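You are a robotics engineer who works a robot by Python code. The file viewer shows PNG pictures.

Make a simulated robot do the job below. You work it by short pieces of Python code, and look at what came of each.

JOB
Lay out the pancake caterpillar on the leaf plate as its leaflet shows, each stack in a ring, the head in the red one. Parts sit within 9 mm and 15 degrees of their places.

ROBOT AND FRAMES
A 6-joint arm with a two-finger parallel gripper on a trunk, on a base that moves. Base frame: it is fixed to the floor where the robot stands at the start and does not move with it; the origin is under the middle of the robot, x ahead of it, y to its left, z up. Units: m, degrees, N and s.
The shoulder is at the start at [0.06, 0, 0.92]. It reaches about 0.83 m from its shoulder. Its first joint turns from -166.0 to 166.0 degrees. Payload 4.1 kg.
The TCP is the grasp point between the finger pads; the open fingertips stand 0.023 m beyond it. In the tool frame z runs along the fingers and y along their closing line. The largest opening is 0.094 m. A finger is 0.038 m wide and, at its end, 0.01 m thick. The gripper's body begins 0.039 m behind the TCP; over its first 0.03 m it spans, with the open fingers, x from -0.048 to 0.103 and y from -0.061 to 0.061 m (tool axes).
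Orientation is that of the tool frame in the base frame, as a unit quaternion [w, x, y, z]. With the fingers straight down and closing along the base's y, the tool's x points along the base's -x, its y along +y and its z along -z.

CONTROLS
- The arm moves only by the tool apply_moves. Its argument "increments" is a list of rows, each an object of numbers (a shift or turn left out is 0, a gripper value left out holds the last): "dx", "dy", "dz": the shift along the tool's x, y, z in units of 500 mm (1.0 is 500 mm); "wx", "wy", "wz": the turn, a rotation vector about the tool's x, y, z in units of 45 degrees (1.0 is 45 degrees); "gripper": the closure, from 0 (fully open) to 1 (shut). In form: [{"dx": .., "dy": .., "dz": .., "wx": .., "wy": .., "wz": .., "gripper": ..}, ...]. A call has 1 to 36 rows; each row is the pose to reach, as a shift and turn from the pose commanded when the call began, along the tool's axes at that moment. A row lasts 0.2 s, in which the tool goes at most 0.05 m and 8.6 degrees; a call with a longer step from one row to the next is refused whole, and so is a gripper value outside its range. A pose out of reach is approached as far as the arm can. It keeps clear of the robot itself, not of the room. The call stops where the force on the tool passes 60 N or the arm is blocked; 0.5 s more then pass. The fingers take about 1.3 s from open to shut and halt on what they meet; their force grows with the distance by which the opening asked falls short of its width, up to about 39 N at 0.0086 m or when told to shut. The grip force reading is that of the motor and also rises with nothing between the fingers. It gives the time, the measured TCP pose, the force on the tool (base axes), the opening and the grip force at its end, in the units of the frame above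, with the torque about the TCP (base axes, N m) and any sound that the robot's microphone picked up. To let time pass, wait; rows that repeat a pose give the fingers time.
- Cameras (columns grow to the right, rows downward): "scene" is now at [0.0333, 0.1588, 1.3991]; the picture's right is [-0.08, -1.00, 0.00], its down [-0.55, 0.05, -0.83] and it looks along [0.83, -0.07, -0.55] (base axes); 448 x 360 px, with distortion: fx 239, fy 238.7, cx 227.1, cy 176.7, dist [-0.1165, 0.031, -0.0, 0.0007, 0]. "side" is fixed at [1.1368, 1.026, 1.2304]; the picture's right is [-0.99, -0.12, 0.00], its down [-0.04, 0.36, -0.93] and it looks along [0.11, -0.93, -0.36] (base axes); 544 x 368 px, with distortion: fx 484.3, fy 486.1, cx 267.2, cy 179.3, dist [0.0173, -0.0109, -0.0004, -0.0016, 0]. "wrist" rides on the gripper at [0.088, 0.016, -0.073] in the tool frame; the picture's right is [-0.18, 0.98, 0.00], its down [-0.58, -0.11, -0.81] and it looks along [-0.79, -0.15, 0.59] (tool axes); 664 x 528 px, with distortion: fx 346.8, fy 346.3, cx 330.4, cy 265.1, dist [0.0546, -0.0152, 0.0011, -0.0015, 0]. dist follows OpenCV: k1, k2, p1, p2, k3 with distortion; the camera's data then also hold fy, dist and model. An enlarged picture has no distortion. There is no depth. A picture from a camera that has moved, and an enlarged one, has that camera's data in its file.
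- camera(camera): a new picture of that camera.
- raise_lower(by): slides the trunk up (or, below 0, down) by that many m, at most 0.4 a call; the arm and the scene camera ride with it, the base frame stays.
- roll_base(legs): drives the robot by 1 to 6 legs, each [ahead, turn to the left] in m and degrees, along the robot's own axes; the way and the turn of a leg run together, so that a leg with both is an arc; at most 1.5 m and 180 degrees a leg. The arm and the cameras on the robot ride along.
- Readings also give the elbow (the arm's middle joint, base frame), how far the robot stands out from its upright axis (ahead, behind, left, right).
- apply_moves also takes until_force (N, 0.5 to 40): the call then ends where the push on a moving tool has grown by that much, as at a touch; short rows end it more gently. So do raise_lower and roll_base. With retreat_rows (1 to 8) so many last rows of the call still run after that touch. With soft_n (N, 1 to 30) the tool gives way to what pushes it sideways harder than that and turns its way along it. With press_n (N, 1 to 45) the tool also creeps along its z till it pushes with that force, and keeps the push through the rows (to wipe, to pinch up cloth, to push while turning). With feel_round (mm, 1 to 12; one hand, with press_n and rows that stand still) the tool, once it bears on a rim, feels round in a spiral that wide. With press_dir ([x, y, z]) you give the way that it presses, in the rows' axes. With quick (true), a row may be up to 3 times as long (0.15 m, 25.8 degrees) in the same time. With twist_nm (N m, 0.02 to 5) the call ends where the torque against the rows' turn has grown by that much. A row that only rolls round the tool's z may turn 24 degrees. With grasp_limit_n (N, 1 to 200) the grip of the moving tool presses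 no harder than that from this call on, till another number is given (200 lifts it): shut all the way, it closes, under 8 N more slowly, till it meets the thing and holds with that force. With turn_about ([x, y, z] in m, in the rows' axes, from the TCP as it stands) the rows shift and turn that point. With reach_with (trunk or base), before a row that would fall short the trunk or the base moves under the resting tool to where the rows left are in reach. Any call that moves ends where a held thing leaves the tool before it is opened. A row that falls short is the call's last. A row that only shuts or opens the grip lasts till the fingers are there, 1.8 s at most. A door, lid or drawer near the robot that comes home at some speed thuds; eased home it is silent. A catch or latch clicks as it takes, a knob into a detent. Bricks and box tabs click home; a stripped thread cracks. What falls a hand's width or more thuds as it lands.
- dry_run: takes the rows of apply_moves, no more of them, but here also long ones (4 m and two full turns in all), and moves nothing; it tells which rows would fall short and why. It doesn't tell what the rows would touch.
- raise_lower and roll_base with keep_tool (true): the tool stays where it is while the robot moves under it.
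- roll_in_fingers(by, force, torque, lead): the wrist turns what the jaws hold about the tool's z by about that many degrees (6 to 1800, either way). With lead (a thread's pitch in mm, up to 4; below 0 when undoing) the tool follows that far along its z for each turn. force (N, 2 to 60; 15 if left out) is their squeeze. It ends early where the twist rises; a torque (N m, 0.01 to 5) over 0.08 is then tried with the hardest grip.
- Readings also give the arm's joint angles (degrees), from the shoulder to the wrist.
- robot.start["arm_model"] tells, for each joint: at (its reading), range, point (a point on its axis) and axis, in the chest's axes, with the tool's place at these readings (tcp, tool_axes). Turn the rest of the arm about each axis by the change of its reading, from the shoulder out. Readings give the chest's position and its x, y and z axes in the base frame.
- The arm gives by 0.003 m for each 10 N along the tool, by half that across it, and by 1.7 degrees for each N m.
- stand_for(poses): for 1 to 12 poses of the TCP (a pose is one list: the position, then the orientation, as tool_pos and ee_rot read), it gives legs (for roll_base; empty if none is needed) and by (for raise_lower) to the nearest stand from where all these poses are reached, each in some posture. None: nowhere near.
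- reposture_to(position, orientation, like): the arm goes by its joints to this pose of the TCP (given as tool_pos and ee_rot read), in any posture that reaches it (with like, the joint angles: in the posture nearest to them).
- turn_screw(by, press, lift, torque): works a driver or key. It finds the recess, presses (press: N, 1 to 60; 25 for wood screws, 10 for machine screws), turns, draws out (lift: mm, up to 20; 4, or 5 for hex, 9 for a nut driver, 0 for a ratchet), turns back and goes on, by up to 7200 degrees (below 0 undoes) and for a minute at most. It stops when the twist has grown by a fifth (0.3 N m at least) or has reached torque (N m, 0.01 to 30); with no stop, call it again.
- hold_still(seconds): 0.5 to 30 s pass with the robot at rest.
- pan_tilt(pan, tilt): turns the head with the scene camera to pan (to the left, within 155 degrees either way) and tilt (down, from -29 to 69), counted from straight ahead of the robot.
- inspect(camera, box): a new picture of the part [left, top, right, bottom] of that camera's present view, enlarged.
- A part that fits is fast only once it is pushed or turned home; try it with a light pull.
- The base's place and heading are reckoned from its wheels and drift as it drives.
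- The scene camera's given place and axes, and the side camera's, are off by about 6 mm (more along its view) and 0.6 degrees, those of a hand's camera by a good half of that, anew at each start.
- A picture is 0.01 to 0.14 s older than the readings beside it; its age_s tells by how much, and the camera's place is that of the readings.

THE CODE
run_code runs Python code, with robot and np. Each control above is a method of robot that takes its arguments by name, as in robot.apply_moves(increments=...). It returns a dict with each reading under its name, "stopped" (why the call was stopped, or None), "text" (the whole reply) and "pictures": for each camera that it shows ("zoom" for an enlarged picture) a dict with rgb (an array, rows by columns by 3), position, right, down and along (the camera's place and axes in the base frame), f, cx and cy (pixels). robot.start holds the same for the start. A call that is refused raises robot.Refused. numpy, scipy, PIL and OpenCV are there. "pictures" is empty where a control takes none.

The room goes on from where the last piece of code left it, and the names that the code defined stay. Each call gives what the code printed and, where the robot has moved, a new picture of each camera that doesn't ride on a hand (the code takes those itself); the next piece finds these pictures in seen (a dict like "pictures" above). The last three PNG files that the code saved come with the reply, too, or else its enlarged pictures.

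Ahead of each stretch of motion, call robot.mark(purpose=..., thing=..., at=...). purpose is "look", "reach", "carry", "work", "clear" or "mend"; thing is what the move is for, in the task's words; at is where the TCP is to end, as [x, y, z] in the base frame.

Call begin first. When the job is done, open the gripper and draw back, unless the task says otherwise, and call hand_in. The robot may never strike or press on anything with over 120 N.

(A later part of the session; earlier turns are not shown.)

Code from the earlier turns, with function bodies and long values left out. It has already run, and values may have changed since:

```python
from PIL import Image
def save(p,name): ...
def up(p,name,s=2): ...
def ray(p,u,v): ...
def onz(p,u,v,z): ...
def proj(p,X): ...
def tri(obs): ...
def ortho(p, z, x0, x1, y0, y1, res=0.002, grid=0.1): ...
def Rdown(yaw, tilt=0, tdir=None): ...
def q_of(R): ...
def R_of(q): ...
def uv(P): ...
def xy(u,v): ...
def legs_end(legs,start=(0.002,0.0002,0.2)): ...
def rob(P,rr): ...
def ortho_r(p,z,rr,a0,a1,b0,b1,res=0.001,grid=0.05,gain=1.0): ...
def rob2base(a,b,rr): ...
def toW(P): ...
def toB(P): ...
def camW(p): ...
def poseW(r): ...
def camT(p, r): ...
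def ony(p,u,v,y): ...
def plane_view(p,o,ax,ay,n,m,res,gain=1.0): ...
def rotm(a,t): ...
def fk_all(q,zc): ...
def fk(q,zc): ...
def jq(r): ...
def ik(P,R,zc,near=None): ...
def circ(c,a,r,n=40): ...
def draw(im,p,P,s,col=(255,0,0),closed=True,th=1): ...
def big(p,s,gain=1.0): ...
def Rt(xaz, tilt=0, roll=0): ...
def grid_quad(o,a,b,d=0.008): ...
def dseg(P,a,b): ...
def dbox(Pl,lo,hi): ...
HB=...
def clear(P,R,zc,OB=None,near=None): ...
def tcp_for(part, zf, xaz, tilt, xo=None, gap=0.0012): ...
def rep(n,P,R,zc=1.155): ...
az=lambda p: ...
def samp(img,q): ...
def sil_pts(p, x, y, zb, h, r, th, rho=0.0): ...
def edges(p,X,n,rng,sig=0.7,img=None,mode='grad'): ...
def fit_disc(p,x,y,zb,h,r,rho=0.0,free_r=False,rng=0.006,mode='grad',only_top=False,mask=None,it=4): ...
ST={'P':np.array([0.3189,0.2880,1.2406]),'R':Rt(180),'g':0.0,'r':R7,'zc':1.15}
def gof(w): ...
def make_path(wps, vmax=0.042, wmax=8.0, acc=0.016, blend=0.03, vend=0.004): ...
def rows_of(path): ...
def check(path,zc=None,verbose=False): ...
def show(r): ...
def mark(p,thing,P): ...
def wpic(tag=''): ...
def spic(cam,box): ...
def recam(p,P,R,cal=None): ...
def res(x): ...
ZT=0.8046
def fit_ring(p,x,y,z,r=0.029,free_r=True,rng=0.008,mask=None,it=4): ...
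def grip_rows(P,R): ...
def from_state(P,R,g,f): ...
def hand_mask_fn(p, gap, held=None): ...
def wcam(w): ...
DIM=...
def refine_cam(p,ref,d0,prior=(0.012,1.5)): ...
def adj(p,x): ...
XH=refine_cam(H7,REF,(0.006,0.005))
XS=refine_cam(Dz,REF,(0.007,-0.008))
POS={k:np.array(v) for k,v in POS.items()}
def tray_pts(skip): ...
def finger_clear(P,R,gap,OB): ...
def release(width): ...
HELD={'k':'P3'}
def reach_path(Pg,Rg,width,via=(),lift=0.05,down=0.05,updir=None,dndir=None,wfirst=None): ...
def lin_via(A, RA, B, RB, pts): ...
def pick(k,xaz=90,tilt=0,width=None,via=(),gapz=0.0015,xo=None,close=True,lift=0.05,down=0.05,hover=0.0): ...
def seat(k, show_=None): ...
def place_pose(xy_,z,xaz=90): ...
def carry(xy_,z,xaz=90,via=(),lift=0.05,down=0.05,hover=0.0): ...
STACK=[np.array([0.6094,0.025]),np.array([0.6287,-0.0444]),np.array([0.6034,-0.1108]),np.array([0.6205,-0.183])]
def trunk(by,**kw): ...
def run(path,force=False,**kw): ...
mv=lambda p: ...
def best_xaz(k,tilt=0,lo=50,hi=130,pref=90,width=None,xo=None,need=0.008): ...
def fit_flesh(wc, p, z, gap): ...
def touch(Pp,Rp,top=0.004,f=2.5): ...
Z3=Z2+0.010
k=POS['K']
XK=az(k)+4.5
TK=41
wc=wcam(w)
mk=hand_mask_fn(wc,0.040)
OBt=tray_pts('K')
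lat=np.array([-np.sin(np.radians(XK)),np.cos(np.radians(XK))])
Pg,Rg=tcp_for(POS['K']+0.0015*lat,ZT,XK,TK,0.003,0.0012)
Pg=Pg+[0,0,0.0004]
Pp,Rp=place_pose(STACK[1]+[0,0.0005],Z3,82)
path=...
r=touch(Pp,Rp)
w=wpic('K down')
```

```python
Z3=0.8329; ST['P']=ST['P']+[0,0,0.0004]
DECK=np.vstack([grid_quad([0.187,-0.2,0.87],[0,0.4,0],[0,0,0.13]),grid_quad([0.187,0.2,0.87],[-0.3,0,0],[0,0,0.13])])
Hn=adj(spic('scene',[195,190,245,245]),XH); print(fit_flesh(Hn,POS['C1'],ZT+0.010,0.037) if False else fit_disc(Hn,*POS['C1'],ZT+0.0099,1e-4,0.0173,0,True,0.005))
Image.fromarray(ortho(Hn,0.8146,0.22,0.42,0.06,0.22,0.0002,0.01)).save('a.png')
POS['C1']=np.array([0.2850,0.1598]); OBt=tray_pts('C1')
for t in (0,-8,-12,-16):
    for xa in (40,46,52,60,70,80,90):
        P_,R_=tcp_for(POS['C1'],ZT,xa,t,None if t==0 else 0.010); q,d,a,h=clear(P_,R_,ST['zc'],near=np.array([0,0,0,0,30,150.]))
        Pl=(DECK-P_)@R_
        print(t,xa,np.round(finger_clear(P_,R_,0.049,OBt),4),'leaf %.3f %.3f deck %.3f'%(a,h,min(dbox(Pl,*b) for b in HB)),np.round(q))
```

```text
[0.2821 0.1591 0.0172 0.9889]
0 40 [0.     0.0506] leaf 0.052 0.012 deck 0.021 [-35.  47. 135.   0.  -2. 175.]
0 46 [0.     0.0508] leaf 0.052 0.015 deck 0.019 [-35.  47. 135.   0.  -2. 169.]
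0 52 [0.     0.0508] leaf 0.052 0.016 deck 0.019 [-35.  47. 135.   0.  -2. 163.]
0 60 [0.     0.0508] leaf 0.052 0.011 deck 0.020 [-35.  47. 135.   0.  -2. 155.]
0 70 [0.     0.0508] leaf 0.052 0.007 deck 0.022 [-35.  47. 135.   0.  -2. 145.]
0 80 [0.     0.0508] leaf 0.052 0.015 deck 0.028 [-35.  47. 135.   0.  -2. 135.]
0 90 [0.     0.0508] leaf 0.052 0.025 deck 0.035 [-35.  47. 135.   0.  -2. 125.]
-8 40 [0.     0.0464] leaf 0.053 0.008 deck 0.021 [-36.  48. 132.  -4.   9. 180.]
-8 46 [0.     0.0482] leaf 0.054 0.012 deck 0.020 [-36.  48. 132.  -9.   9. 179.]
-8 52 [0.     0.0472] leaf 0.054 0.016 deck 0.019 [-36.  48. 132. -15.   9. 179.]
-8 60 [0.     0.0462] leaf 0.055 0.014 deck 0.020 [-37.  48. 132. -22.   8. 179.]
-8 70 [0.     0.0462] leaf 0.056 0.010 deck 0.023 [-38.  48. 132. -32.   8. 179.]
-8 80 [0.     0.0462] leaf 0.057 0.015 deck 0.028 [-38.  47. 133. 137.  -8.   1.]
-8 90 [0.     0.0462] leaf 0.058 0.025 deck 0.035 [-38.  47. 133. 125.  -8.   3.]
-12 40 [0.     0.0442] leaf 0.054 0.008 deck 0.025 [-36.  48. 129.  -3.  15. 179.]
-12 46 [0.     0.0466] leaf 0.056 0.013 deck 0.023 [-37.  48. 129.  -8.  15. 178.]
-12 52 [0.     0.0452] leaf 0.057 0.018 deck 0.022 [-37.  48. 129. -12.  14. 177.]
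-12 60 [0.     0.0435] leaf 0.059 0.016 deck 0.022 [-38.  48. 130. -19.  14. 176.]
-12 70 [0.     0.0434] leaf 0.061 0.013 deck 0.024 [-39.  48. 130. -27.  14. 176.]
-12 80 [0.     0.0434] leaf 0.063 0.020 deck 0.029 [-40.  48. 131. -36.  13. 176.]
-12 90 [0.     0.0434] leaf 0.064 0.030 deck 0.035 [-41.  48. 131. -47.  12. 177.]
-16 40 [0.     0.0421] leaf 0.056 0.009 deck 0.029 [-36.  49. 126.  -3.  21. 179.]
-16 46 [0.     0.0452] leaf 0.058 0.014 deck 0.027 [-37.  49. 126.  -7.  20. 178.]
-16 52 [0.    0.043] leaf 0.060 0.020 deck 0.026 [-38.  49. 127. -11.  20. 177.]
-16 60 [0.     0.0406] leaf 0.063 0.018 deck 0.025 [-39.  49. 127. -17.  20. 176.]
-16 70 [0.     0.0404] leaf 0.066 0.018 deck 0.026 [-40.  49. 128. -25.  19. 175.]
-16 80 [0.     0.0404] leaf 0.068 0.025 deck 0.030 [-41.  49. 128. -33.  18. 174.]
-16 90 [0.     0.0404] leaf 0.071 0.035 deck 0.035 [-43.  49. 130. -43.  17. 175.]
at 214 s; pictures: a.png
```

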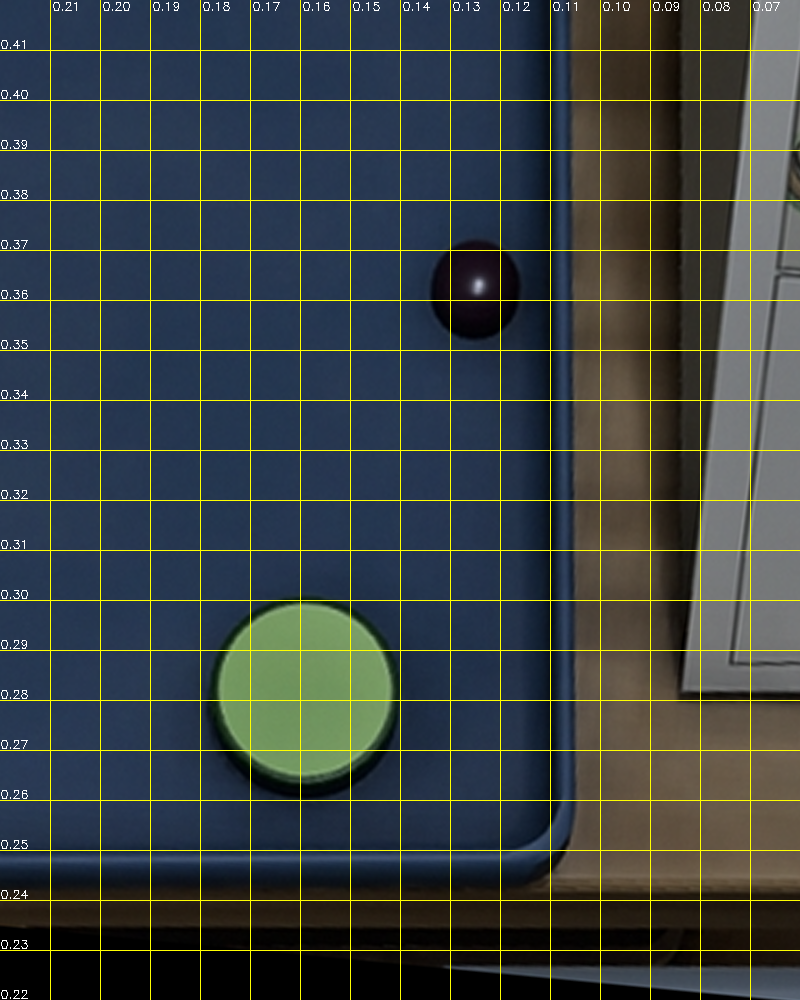

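```python
POS['C1']=np.array([0.283,0.159]); POS['G1']=np.array([0.3632,0.125]); TRAYO=np.array([-0.026,-0.0262]); OBt=tray_pts('C1')
for t in (0,8,14):
    Pg,Rg=tcp_for(POS['C1']+[0.002,0],ZT,90,t,None if t==0 else 0.009)
    path=make_path([(ST['P']+[0,0,0.035],None,None),([0.59,0.10,0.91],Rt(88,28),gof(0.046)),([0.46,0.215,0.905],Rt(90,max(t,12) if t else 8),None),(Pg+[0.02,0.01,0.045],Rg,None),(Pg+[0,0,0.025],Rg,None)],blend=0.04)
    print('tilt',t); check(path,verbose=True); print(robot.dry_run(increments=rows_of(path))['text']); rep('end',Pg,Rg,ST['zc']); print(ik(Pg,Rg,ST['zc'],np.array([0,0,0,100,10,30.])))
```

```text
tilt 0
[ 0.6285 -0.0471  0.8767] [16 72 62 47 63 53] 0.595 0.040 0.099
[ 0.6248 -0.033   0.8971] [15 68 66 47 62 54] 0.583 0.054 0.103
[0.615  0.0045 0.9027] [10 64 73 45 56 55] 0.565 0.062 0.096
[0.6049 0.0432 0.9056] [ 6 60 78 44 52 57] 0.550 0.066 0.095
[0.5932 0.0814 0.9083] [ 1 58 82 42 48 61] 0.538 0.067 0.092
[0.5716 0.115  0.9091] [-4 54 88 39 42 66] 0.519 0.060 0.084
[0.5422 0.1423 0.9082] [-9 51 94 36 36 71] 0.495 0.044 0.065
[0.5122 0.1688 0.907 ] [-15  48 100  30  32  80] 0.474 0.029 0.043
[0.4818 0.1949 0.9057] [-21  46 104  23  28  91] 0.458 0.038 0.044
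[0.4445 0.2071 0.9014] [-26  44 109  16  25 101] 0.434 0.053 0.060
[0.406  0.199  0.8941] [-28  41 117  14  20 105] 0.401 0.055 0.055
[0.3683 0.1878 0.8865] [-30  40 124  11  15 109] 0.369 0.053 0.047
[0.332  0.177  0.8791] [-32  39 130   7  10 116] 0.338 0.055 0.040
[0.3053 0.1682 0.8705] [-34  39 135   0   6 124] 0.318 0.061 0.033
[0.291  0.162  0.8598] [-35  41 137   0   2 125] 0.308 0.061 0.027
[0.285  0.159  0.8538] [-35  42 137   0   1 126] 0.304 0.060 0.024
rows 16 | leaflet arm 0.029 hand 0.024 | box 0.074 wall 0.131 | stretch 0.595 J7max 126 J6min 1 jump 11
every row is in reach
end            d=0.315 arm 0.052 hand 0.024 q=[ -35   47  135 -180    3  -55]
(array([-35.2476,  47.3743, 135.1585,   0.0764,  -2.5296, 125.1712]), np.float64(0.31533721632563444))
tilt 8
[ 0.6285 -0.0471  0.8767] [16 72 62 47 63 53] 0.595 0.040 0.099
[ 0.6249 -0.0331  0.897 ] [15 68 66 47 62 54] 0.583 0.054 0.103
[0.6151 0.0041 0.9026] [10 64 73 45 56 55] 0.565 0.062 0.096
[0.605  0.0427 0.9056] [ 6 60 78 44 52 57] 0.550 0.066 0.095
[0.5934 0.0809 0.9083] [ 1 58 82 42 48 61] 0.538 0.067 0.092
[0.572  0.1145 0.9092] [-4 54 88 40 43 65] 0.519 0.060 0.084
[0.5428 0.1418 0.9082] [-9 51 94 38 37 69] 0.495 0.043 0.066
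[0.5128 0.1683 0.907 ] [-14  48 100  35  32  75] 0.473 0.026 0.044
[0.4826 0.1944 0.9058] [-19  46 104  31  28  83] 0.455 0.029 0.040
[0.4457 0.2078 0.9019] [-24  43 110  27  24  89] 0.431 0.040 0.054
[0.4069 0.2015 0.8951] [-26  41 118  31  19  87] 0.396 0.043 0.049
[0.3688 0.1918 0.8881] [-28  39 126  39  14  80] 0.362 0.046 0.041
[0.3322 0.1825 0.8811] [-30  38 132  55   9  65] 0.330 0.050 0.033
[0.3053 0.1746 0.8728] [-31  39 137  84   7  37] 0.308 0.056 0.029
[0.2909 0.1686 0.8621] [-32  40 139 115   7   7] 0.298 0.057 0.025
[0.285  0.1656 0.8562] [-32  42 139 127   8  -5] 0.295 0.057 0.023
rows 16 | leaflet arm 0.026 hand 0.023 | box 0.088 wall 0.131 | stretch 0.595 J7max 89 J6min 7 jump 31
every row is in reach
end            d=0.306 arm 0.048 hand 0.020 q=[-32  47 137 141  11 -19]
(array([-32.0704,  47.1145, 136.9677, 140.728 ,  10.7317, -18.8989]), np.float64(0.3062979339295349))
tilt 14
[ 0.6285 -0.0471  0.8767] [16 72 62 47 63 53] 0.595 0.040 0.099
[ 0.6249 -0.0331  0.897 ] [15 68 66 47 62 54] 0.583 0.054 0.103
[0.6151 0.0042 0.9026] [10 64 73 45 56 55] 0.565 0.062 0.096
[0.605  0.0428 0.9056] [ 6 60 78 44 52 57] 0.550 0.066 0.095
[0.5934 0.0809 0.9083] [ 1 58 82 42 48 61] 0.538 0.067 0.092
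[0.572  0.1146 0.9092] [-4 54 88 40 43 65] 0.519 0.060 0.084
[0.5427 0.1418 0.9082] [-9 51 94 39 37 68] 0.494 0.043 0.066
[0.5128 0.1683 0.907 ] [-14  48 100  38  32  72] 0.472 0.024 0.045
[0.4825 0.1944 0.9058] [-19  46 105  34  28  79] 0.454 0.024 0.038
[0.4455 0.2075 0.902 ] [-23  43 111  34  24  82] 0.428 0.033 0.050
[0.4068 0.2005 0.8956] [-24  41 119  43  19  74] 0.392 0.033 0.043
[0.3687 0.1902 0.8889] [-26  39 127  58  15  59] 0.356 0.037 0.032
[0.3322 0.1802 0.8823] [-27  38 134  82  13  36] 0.322 0.041 0.022
[0.3053 0.172  0.8743] [-28  39 138 106  13  12] 0.299 0.048 0.018
[0.2909 0.1658 0.8636] [-28  41 140 121  14  -3] 0.289 0.049 0.016
[0.285  0.1629 0.8577] [-28  42 141 127  15  -9] 0.286 0.049 0.014
rows 16 | leaflet arm 0.024 hand 0.014 | box 0.103 wall 0.131 | stretch 0.595 J7max 82 J6min 13 jump 24
every row is in reach
end            d=0.298 arm 0.040 hand 0.009 q=[-28  48 139 135  18 -18]
(array([-28.0826,  47.5259, 138.5562, 135.3517,  17.6755, -17.929 ]), np.float64(0.2983003696226862))
at 214 s; pictures: scene, side
```

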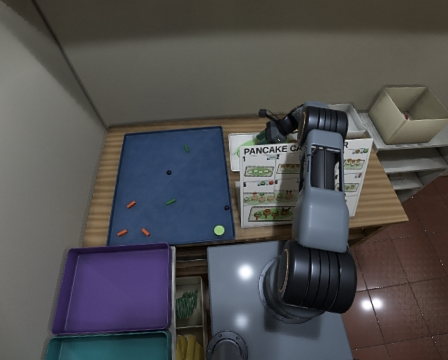

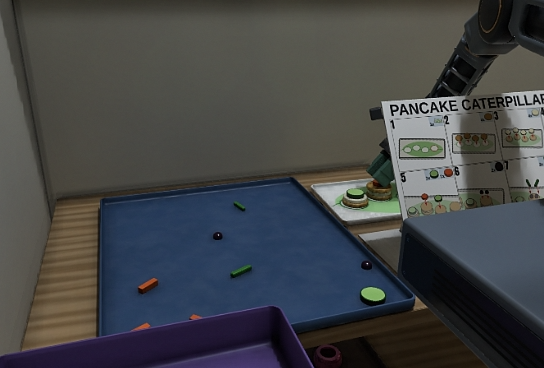

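```python
release(0.042)
Pg,Rg=tcp_for(POS['C1']+[0.002,0],ZT,90,0,None,0.0015)
print(Pg, finger_clear(Pg,Rg,0.047,tray_pts('C1')))
path=make_path([(ST['P']+[0,0,0.035],None,None),([0.59,0.10,0.91],Rt(88,28),gof(0.046)),([0.46,0.215,0.905],Rt(90,8),None),(Pg+[0.02,0.01,0.045],Rg,None),(Pg+[0,0,0.025],Rg,None)],blend=0.04)
check(path,verbose=True)
```

```text
rows 2 | leaflet arm 0.032 hand 0.094 | box 0.388 wall 0.131 | stretch 0.598 J7max 53 J6min 62 jump 1
t 214.9 P [ 0.6281 -0.0471  0.8642] err [-0.4  0.   0.5] [0.1 0.2 0.4] F [ 0.  -0.2 -0.1] gap 0.0425 grip 0.1 q [16.4 74.3 60.3 47.1 62.8 52.8] zc 1.1592 stopped None {'mean force': [0.1, -0.18, 0.61], "joints allow a turn about the tool's z of": [120.0, -220.0]}
[0.285  0.159  0.8291] (np.float64(0.0), np.float64(0.05094267478564027))
[ 0.6285 -0.0471  0.8767] [16 72 62 47 63 53] 0.595 0.040 0.099
[ 0.6248 -0.033   0.8971] [15 68 66 47 62 54] 0.583 0.054 0.103
[0.615  0.0044 0.9027] [10 64 73 45 56 55] 0.565 0.062 0.096
[0.6049 0.0431 0.9056] [ 6 60 78 44 52 57] 0.550 0.066 0.095
[0.5932 0.0814 0.9083] [ 1 58 82 42 48 61] 0.538 0.067 0.092
[0.5716 0.115  0.9091] [-4 54 88 39 42 66] 0.519 0.060 0.084
[0.5422 0.1422 0.9082] [-9 51 94 36 36 71] 0.495 0.044 0.065
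[0.5122 0.1688 0.907 ] [-15  48 100  30  32  80] 0.474 0.029 0.043
[0.4818 0.1949 0.9057] [-21  46 104  23  28  91] 0.458 0.038 0.044
[0.4445 0.2071 0.9015] [-26  44 109  16  25 101] 0.434 0.053 0.060
[0.4061 0.199  0.8942] [-28  41 117  14  20 105] 0.401 0.056 0.055
[0.3683 0.1878 0.8867] [-30  40 124  11  15 109] 0.368 0.053 0.047
[0.332  0.177  0.8793] [-32  39 130   7  10 116] 0.338 0.055 0.040
[0.3053 0.1682 0.8708] [-34  39 135   0   6 124] 0.318 0.061 0.033
[0.291  0.162  0.8601] [-35  41 137   0   3 125] 0.307 0.061 0.027
[0.285  0.159  0.8541] [-35  42 137   0   1 126] 0.304 0.060 0.024
rows 16 | leaflet arm 0.029 hand 0.024 | box 0.075 wall 0.131 | stretch 0.595 J7max 126 J6min 1 jump 11
at 215 s; pictures: scene, side
```

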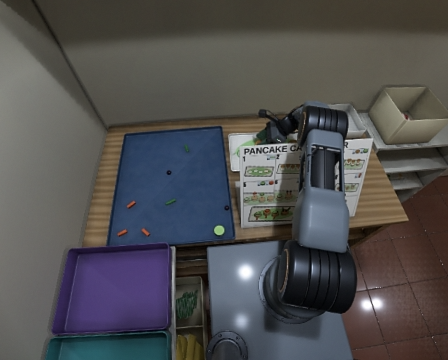

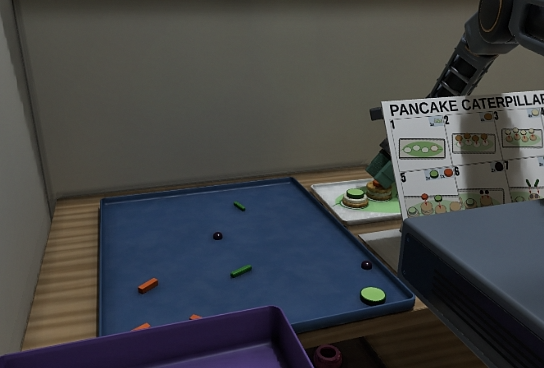

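```python
mark('reach','cucumber slice',Pg)
run(path)
w=wpic('C1 hover'); wc=wcam(w)
f=fit_disc(wc,*POS['C1'],ZT,0.010,0.019,0.0005,False,0.006,'grad',mask=hand_mask_fn(wc,ST['r']['finger_gap'])); print(f)
im=big(wc,2,1.3); X,_,_=sil_pts(wc,f[0],f[1],ZT,0.01,0.019,np.linspace(0,6.283,90),0.0005); draw(im,wc,X,2)
for z in (ZT,0.817):
    draw(im,wc,np.array([[0.251,y,z] for y in np.arange(0.11,0.25,0.004)]),2)
Image.fromarray(im).save('a.png')
```

```text
rows 16 | leaflet arm 0.029 hand 0.024 | box 0.075 wall 0.131 | stretch 0.595 J7max 126 J6min 1 jump 11
t 218.6 P [0.285  0.1597 0.8547] err [0.  0.7 0.6] [0.1 0.  0.1] F [-0.2 -0.2  0.5] gap 0.0466 grip 0.0 q [-35.5  41.4 137.6   1.    1.  124.7] zc 1.1592 stopped None {"joints allow a turn about the tool's z of": [90.0, -70.0]}
[0.2851 0.1611 0.019  0.5   ]
at 219 s; pictures: scene, side, a.png
```

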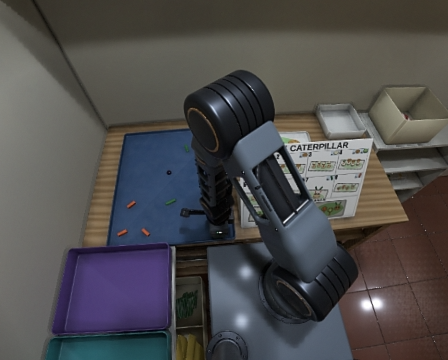

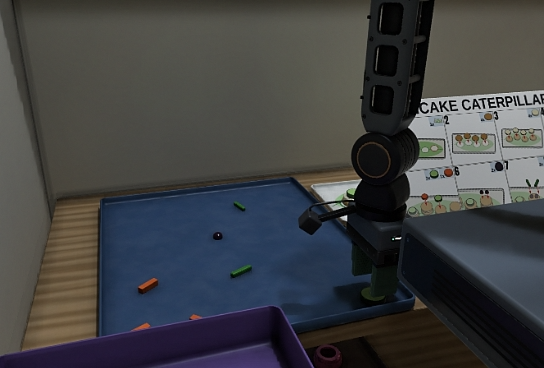

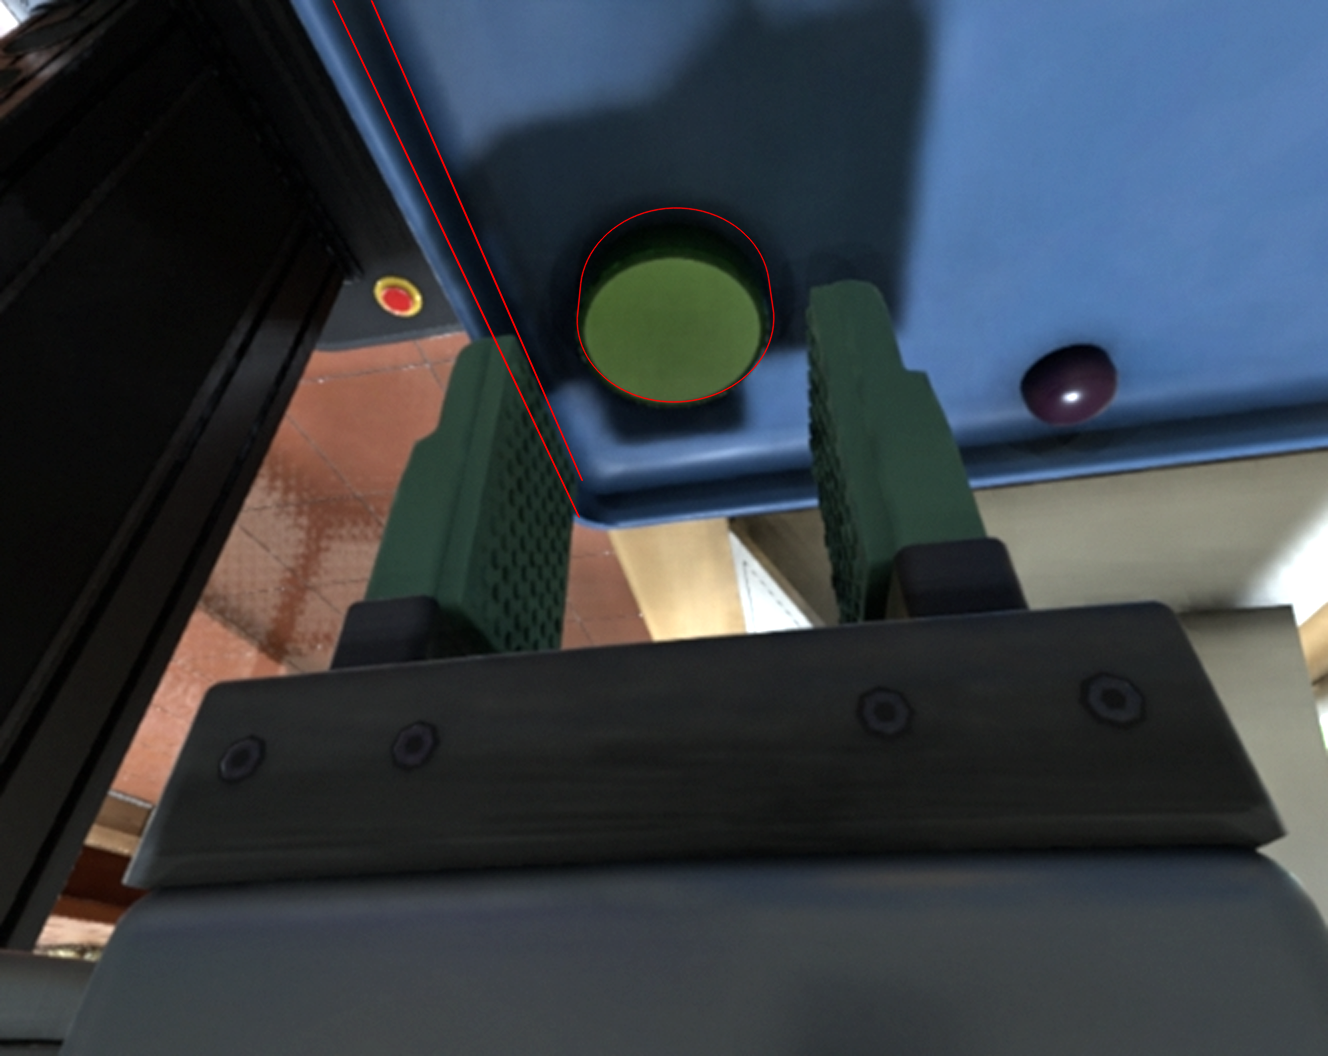

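```python
a=ortho(wc,ZT+0.010,0.235,0.325,0.115,0.205,0.00015,0.01)
b=ortho(wc,0.817,0.235,0.325,0.115,0.205,0.00015,0.01)
a=np.clip(a*1.0,0,255).astype(np.uint8)
Image.fromarray(np.hstack([(255*(a/255.)**0.6).astype(np.uint8),(255*(b/255.)**0.6).astype(np.uint8)])).save('a.png')
f=fit_disc(wc,0.285,0.1595,ZT+0.0099,0.0001,0.018,0.0,True,0.002,'grad'); print(f)
g=fit_disc(wc,*POS['G1'],ZT,0.013,0.0085,0.004,False,0.005,'grad'); print(g)
im=big(wc,3,1.3); X,_,_=sil_pts(wc,g[0],g[1],ZT,0.013,0.0085,np.linspace(0,6.283,90),0.004); draw(im,wc,X,3)
for z in (ZT,0.817): draw(im,wc,np.array([[x,0.1105,z] for x in np.arange(0.26,0.45,0.004)]),3)
Image.fromarray(im[350:900,1200:1990]).save('b.png')
```

```text
[0.2842 0.1593 0.0171 0.9444]
[0.3658 0.1271 0.0085 0.5667]
at 219 s; pictures: a.png, b.png
```

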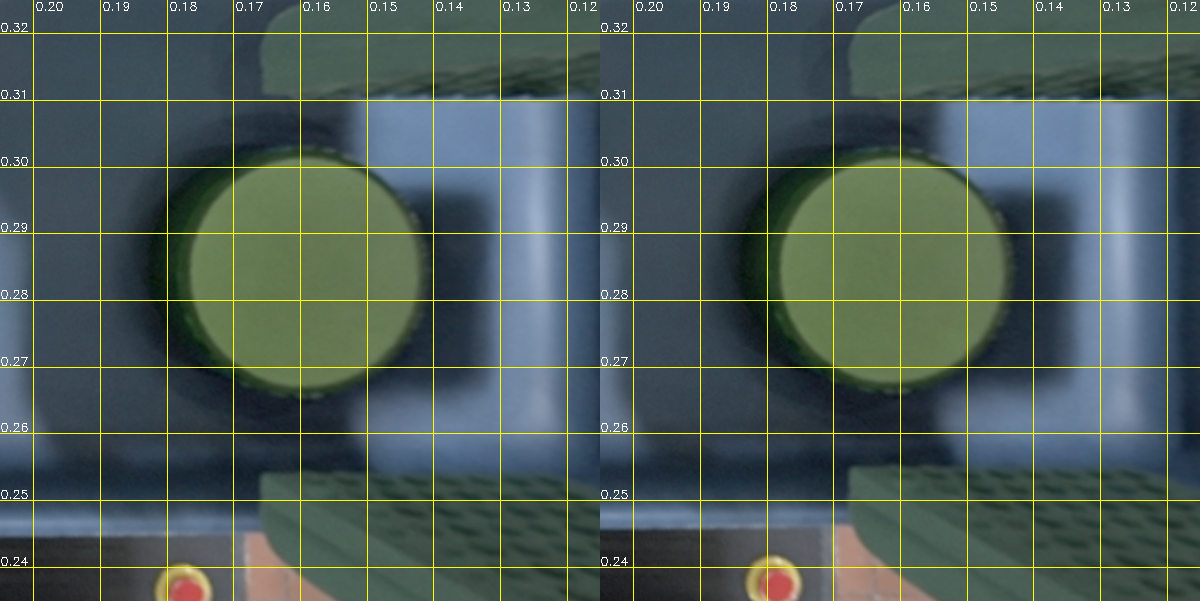

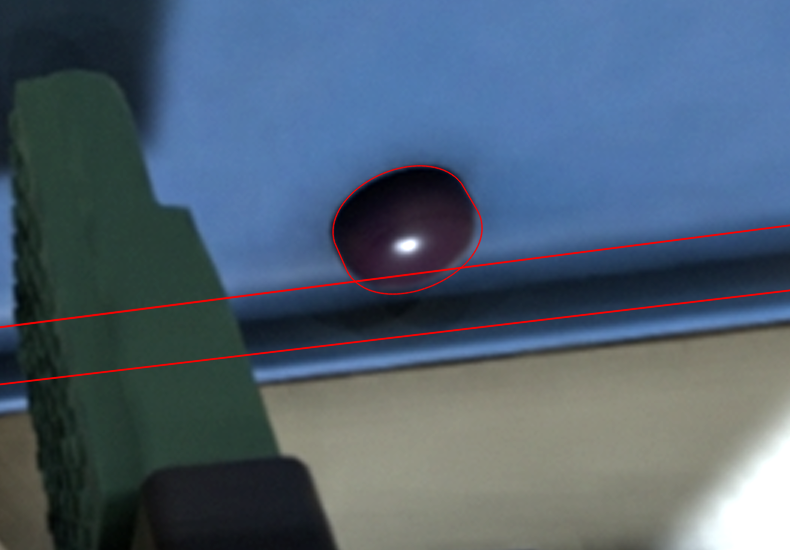

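```python
POS['C1']=np.array([0.2842,0.1593]); POS['G1']=np.array([0.3655,0.127])
Pg=np.array([0.2866,0.159,0.8298])
path=make_path([(Pg+[0,0,0.016],Rg,None),(Pg,Rg,None)],vmax=0.006,blend=0.003)
mark('reach','cucumber slice',Pg)
r=run(path,force=True,until_force=3)
if not r['stopped']:
    P2=Pg+[-0.002,0,0]
    r=run([(P2,Rg,gof(0.042)),(P2,Rg,1.0),(P2,Rg,1.0)],force=True,grasp_limit_n=8)
    HELD.update(k='C1',tilt=0,xaz=90)
    w=wpic('C1 gripped'); wc=wcam(w)
    f=fit_disc(wc,0.2846,0.1593,ZT+0.0099,0.0001,0.0171,0.0,False,0.003,'grad',mask=hand_mask_fn(wc,ST['r']['finger_gap'])); print(f)
    Image.fromarray(big(wc,2,1.3)).save('a.png')
```

```text
rows 5 | leaflet arm 0.051 hand 0.024 | box 0.061 wall 0.373 | stretch 0.316 J7max 126 J6min 0 jump 2
t 219.9 P [0.2858 0.1618 0.8303] err [-0.8  2.8  0.5] [ 0.   0.  -0.1] F [-0.7  0.2  0.2] gap 0.0466 grip 0.1 q [-35.5  46.7 135.2   0.2  -2.  125.2] zc 1.1592 stopped None {"joints allow a turn about the tool's z of": [70.0, -70.0]}
rows 3 | leaflet arm 0.052 hand 0.024 | box 0.060 wall 0.373 | stretch 0.315 J7max 125 J6min 2 jump 0
t 221.6 P [0.2844 0.161  0.8297] err [-0.2  2.  -0.1] [ 0.2 -0.1  0.3] F [-0.   0.1 -0.3] gap 0.0367 grip 9.4 q [-35.6  46.7 135.2  -2.5  -1.7 128.2] zc 1.1592 stopped None {'mean force': [-0.6, 0.28, 0.23], "joints allow a turn about the tool's z of": [60.0, -70.0]}
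[0.2847 0.1594 0.0171 0.5222]
at 222 s; pictures: scene, side, a.png
```

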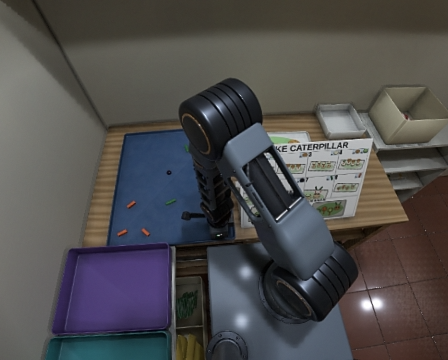

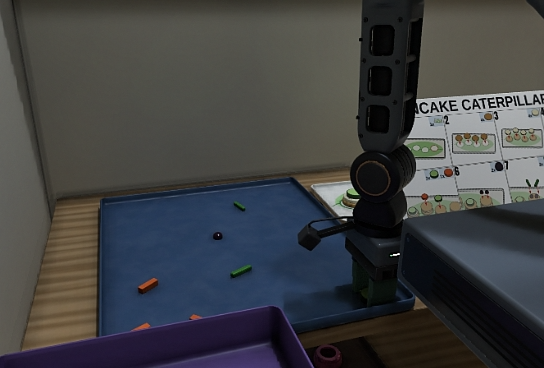

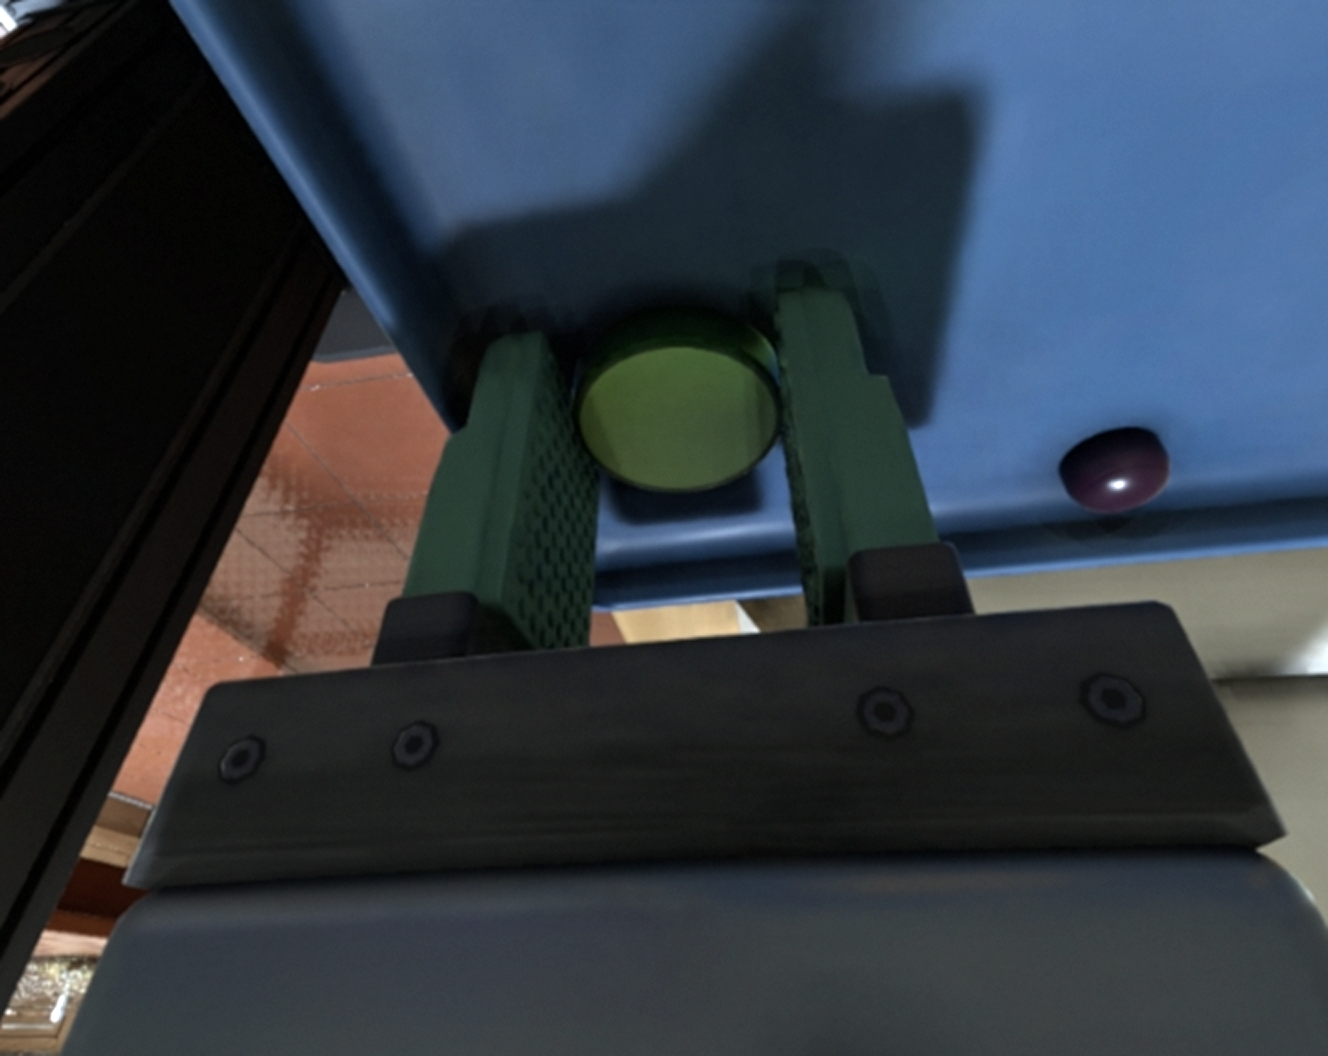

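```python
HELD['c']=ST['R'].T@(np.array([f[0],f[1],ZT])-ST['P']); print(HELD['c'])
tg=np.array(STACK[2])[:2]+[0.0007,0.0007]
Pp,Rp=place_pose(tg,Z3,90); print(Pp)
path=make_path([(ST['P']+[0.003,0.003,0.035],None,None),([0.35,0.195,0.885],Rp,None),([0.47,0.215,0.893],Rp,None),([0.585,0.15,0.893],Rp,None),([0.612,0.02,0.893],Rp,None),(Pp+[0,0,0.032],Rp,None),(Pp+[0,0,0.005],Rp,None)],blend=0.035,vend=0.002)
ok=check(path,verbose=True)
print(robot.dry_run(increments=rows_of(path))['text'][:400])
```

```text
[0.0004 0.0001 0.0252]
[ 0.604  -0.1105  0.8581]
[0.2858 0.1602 0.8434] [-35  44 136   0  -1 125] 0.310 0.057 0.025
[0.2992 0.1681 0.8663] [-35  40 135   0   5 125] 0.315 0.062 0.033
[0.3334 0.1857 0.8792] [-34  39 129   0  12 124] 0.346 0.064 0.051
[0.3721 0.1983 0.8862] [-32  41 121   0  18 122] 0.382 0.068 0.063
[0.4127 0.2055 0.8892] [-30  43 113   0  23 120] 0.419 0.073 0.070
[0.4536 0.2107 0.8918] [-28  47 104   0  29 118] 0.456 0.079 0.076
[0.4935 0.2014 0.893 ] [-25  50  97   0  33 115] 0.486 0.075 0.071
[0.5297 0.1813 0.893 ] [-21  53  90   0  37 111] 0.511 0.069 0.073
[0.5652 0.1601 0.893 ] [-18  57  82   0  41 108] 0.537 0.071 0.091
[0.589 0.127 0.893] [-14  59  78   0  43 104] 0.551 0.071 0.108
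[0.5981 0.0867 0.893 ] [-9 59 77  0 44 99] 0.552 0.074 0.099
[0.6064 0.0462 0.893 ] [-5 60 76  0 44 95] 0.556 0.079 0.089
[0.6103 0.0051 0.8926] [-1 60 76  0 45 91] 0.558 0.080 0.090
[ 0.6086 -0.0362  0.8918] [ 4 60 76  0 44 86] 0.557 0.079 0.088
[ 0.6061 -0.0754  0.8909] [ 8 60 75  0 45 82] 0.559 0.077 0.086
[ 0.6044 -0.1038  0.886 ] [11 61 74  0 45 79] 0.563 0.072 0.082
[ 0.604  -0.1105  0.8705] [11 64 73  0 44 79] 0.566 0.063 0.076
[ 0.604  -0.1105  0.8631] [11 65 72  0 43 79] 0.568 0.059 0.073
rows 18 | leaflet arm 0.057 hand 0.025 | box 0.067 wall 0.153 | stretch 0.568 J7max 125 J6min 1 jump 9
every row is in reach
at 222 s; pictures: scene, side
```

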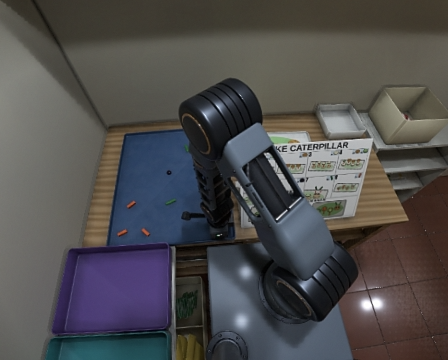

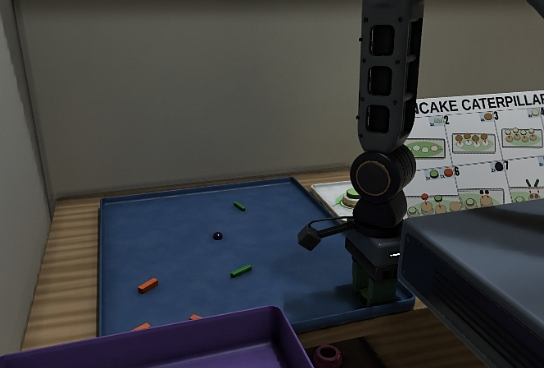

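```python
mark('carry','cucumber slice',Pp)
run(path); POS.pop('C1')
w=wpic('C1 hover over 3'); wc=wcam(w)
im=big(wc,2,1.2)
draw(im,wc,circ(np.array([*tg,Z3]),np.array([0,0,1.]),0.0275),2)
draw(im,wc,circ(np.array([*tg,Z3+0.015]),np.array([0,0,1.]),0.0171),2)
draw(im,wc,circ(np.array([*np.array(STACK[3])[:2],Z3]),np.array([0,0,1.]),0.0275),2)
Image.fromarray(im).save('a.png')
```

```text
rows 18 | leaflet arm 0.057 hand 0.025 | box 0.067 wall 0.153 | stretch 0.568 J7max 125 J6min 1 jump 9
t 225.6 P [ 0.6035 -0.1105  0.8628] err [-0.5 -0.1 -0.3] [ 0.4 -0.   0.3] F [-0.3 -0.1  0.5] gap 0.0367 grip 9.3 q [11.4 64.5 72.1 -0.2 43.6 78.8] zc 1.1592 stopped None {"joints allow a turn about the tool's z of": [90.0, -250.0]}
at 226 s; pictures: scene, side, a.png
```

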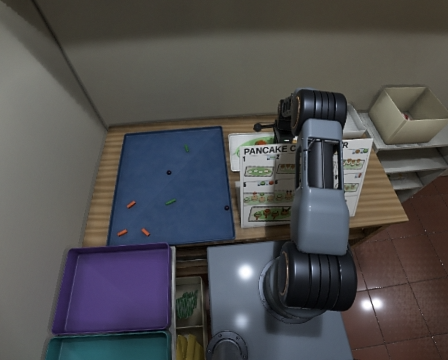

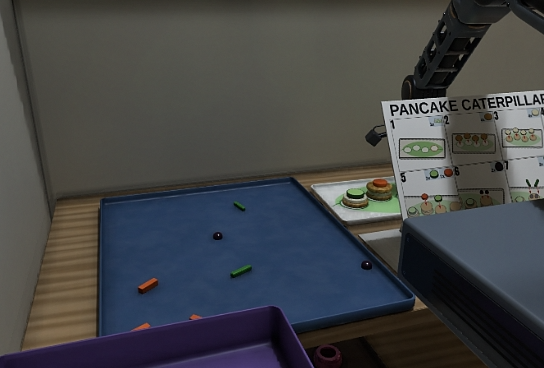

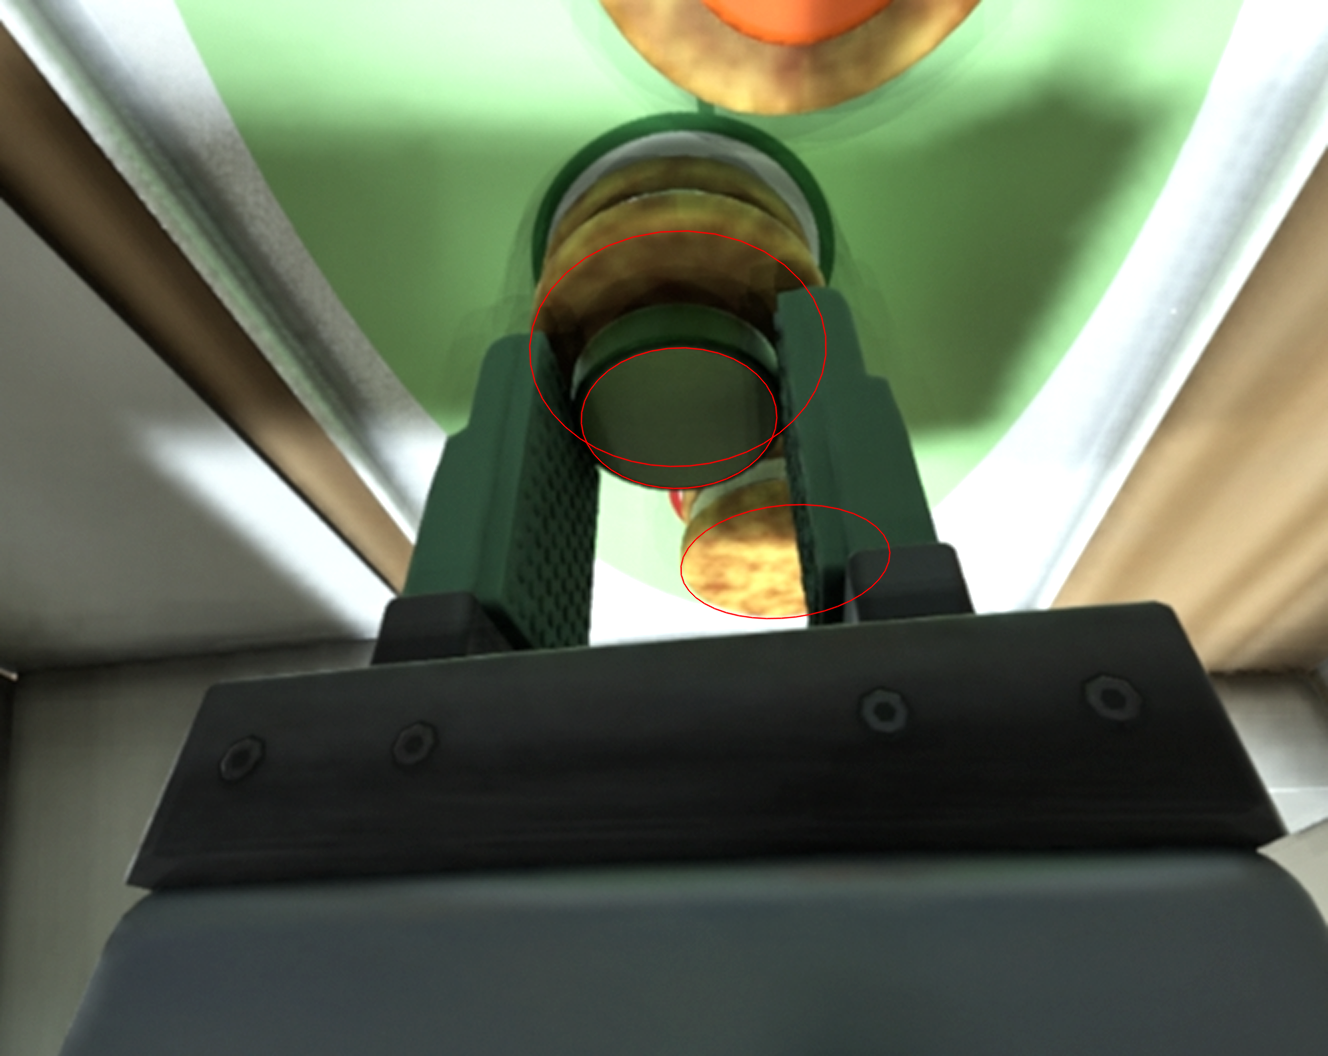

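```python
run([(Pp+[0,0,0.002],Rp,1.0),(Pp+[0,0,0.0],Rp,1.0),(Pp,Rp,1.0)])
release(0.048)
s=spic('scene',[100,120,235,250]); sa=adj(s,XH)
sd=spic('side',[110,180,400,345]); sda=adj(sd,XS)
print(s['rgb'].shape, sd['rgb'].shape)
Image.fromarray(ortho(sa,ZT+0.007,0.24,0.76,0.10,0.56,0.0005,0.05)).save('a.png')
```

```text
rows 3 | leaflet arm 0.057 hand 0.071 | box 0.388 wall 0.159 | stretch 0.569 J7max 79 J6min 43 jump 1
t 226.3 P [ 0.6026 -0.1099  0.8574] err [-1.4  0.5 -0.7] [ 0.2 -0.1  0.3] F [0.4 0.  1.5] gap 0.0367 grip 9.5 q [11.4 65.1 71.8 -0.2 43.3 78.9] zc 1.1592 stopped None {"joints allow a turn about the tool's z of": [90.0, -250.0]}
rows 2 | leaflet arm 0.057 hand 0.071 | box 0.388 wall 0.159 | stretch 0.569 J7max 79 J6min 43 jump 0
t 227.3 P [ 0.6026 -0.1099  0.8573] err [-1.4  0.5 -0.8] [ 0.2 -0.1  0.3] F [-0.3 -0.4 -0.4] gap 0.0484 grip 0.0 q [11.4 65.1 71.9 -0.2 43.2 78.9] zc 1.1592 stopped None {'mean force': [-0.08, -0.12, -0.02], "joints allow a turn about the tool's z of": [90.0, -250.0]}
(358, 448, 3) (371, 544, 3)
at 227 s; pictures: scene, side, a.png
```

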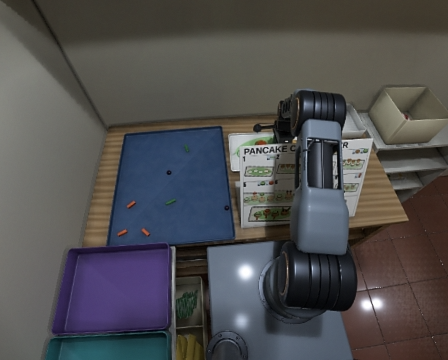

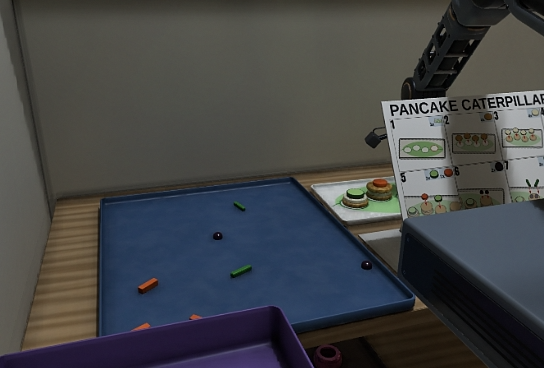

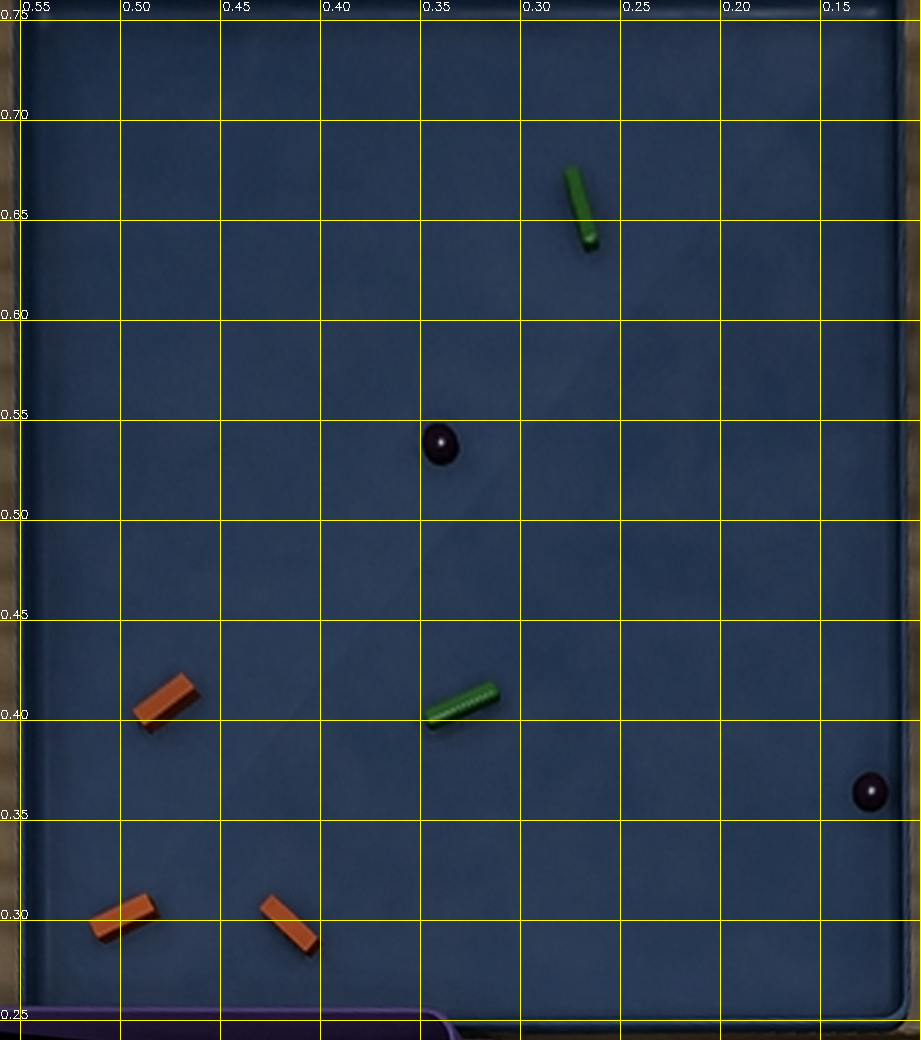

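```python
POS['G2']=np.array([0.5387,0.340])
r=pick('G2',90,0,0.034,via=[[0.606,0.02,0.895],[0.585,0.20,0.89]],gapz=0.0018,lift=0.035,down=0.04)
f=seat('G2','a.png')
```

```text
G2 finger/body room [0.084  0.0683]
rows 18 | leaflet arm 0.064 hand 0.076 | box 0.230 wall 0.157 | stretch 0.607 J7max 125 J6min 44 jump 4
t 232.4 P [0.5388 0.3398 0.8297] err [ 0.1 -0.2  0.3] [-0.1 -0.2 -0.1] F [-0.6  0.5  0.2] gap 0.0161 grip 9.0 q [-35.5  75.3  56.2  -0.2  48.6 125.5] zc 1.1592 stopped None {'mean force': [-0.21, -0.13, 0.31], "joints allow a turn about the tool's z of": [40.0, -290.0]}
seat G2 [0.5389 0.3431 0.0085 0.3556] moved [0.2 3.1] tool [ 3.1  0.2 24.8]
at 232 s; pictures: scene, side, a.png
```

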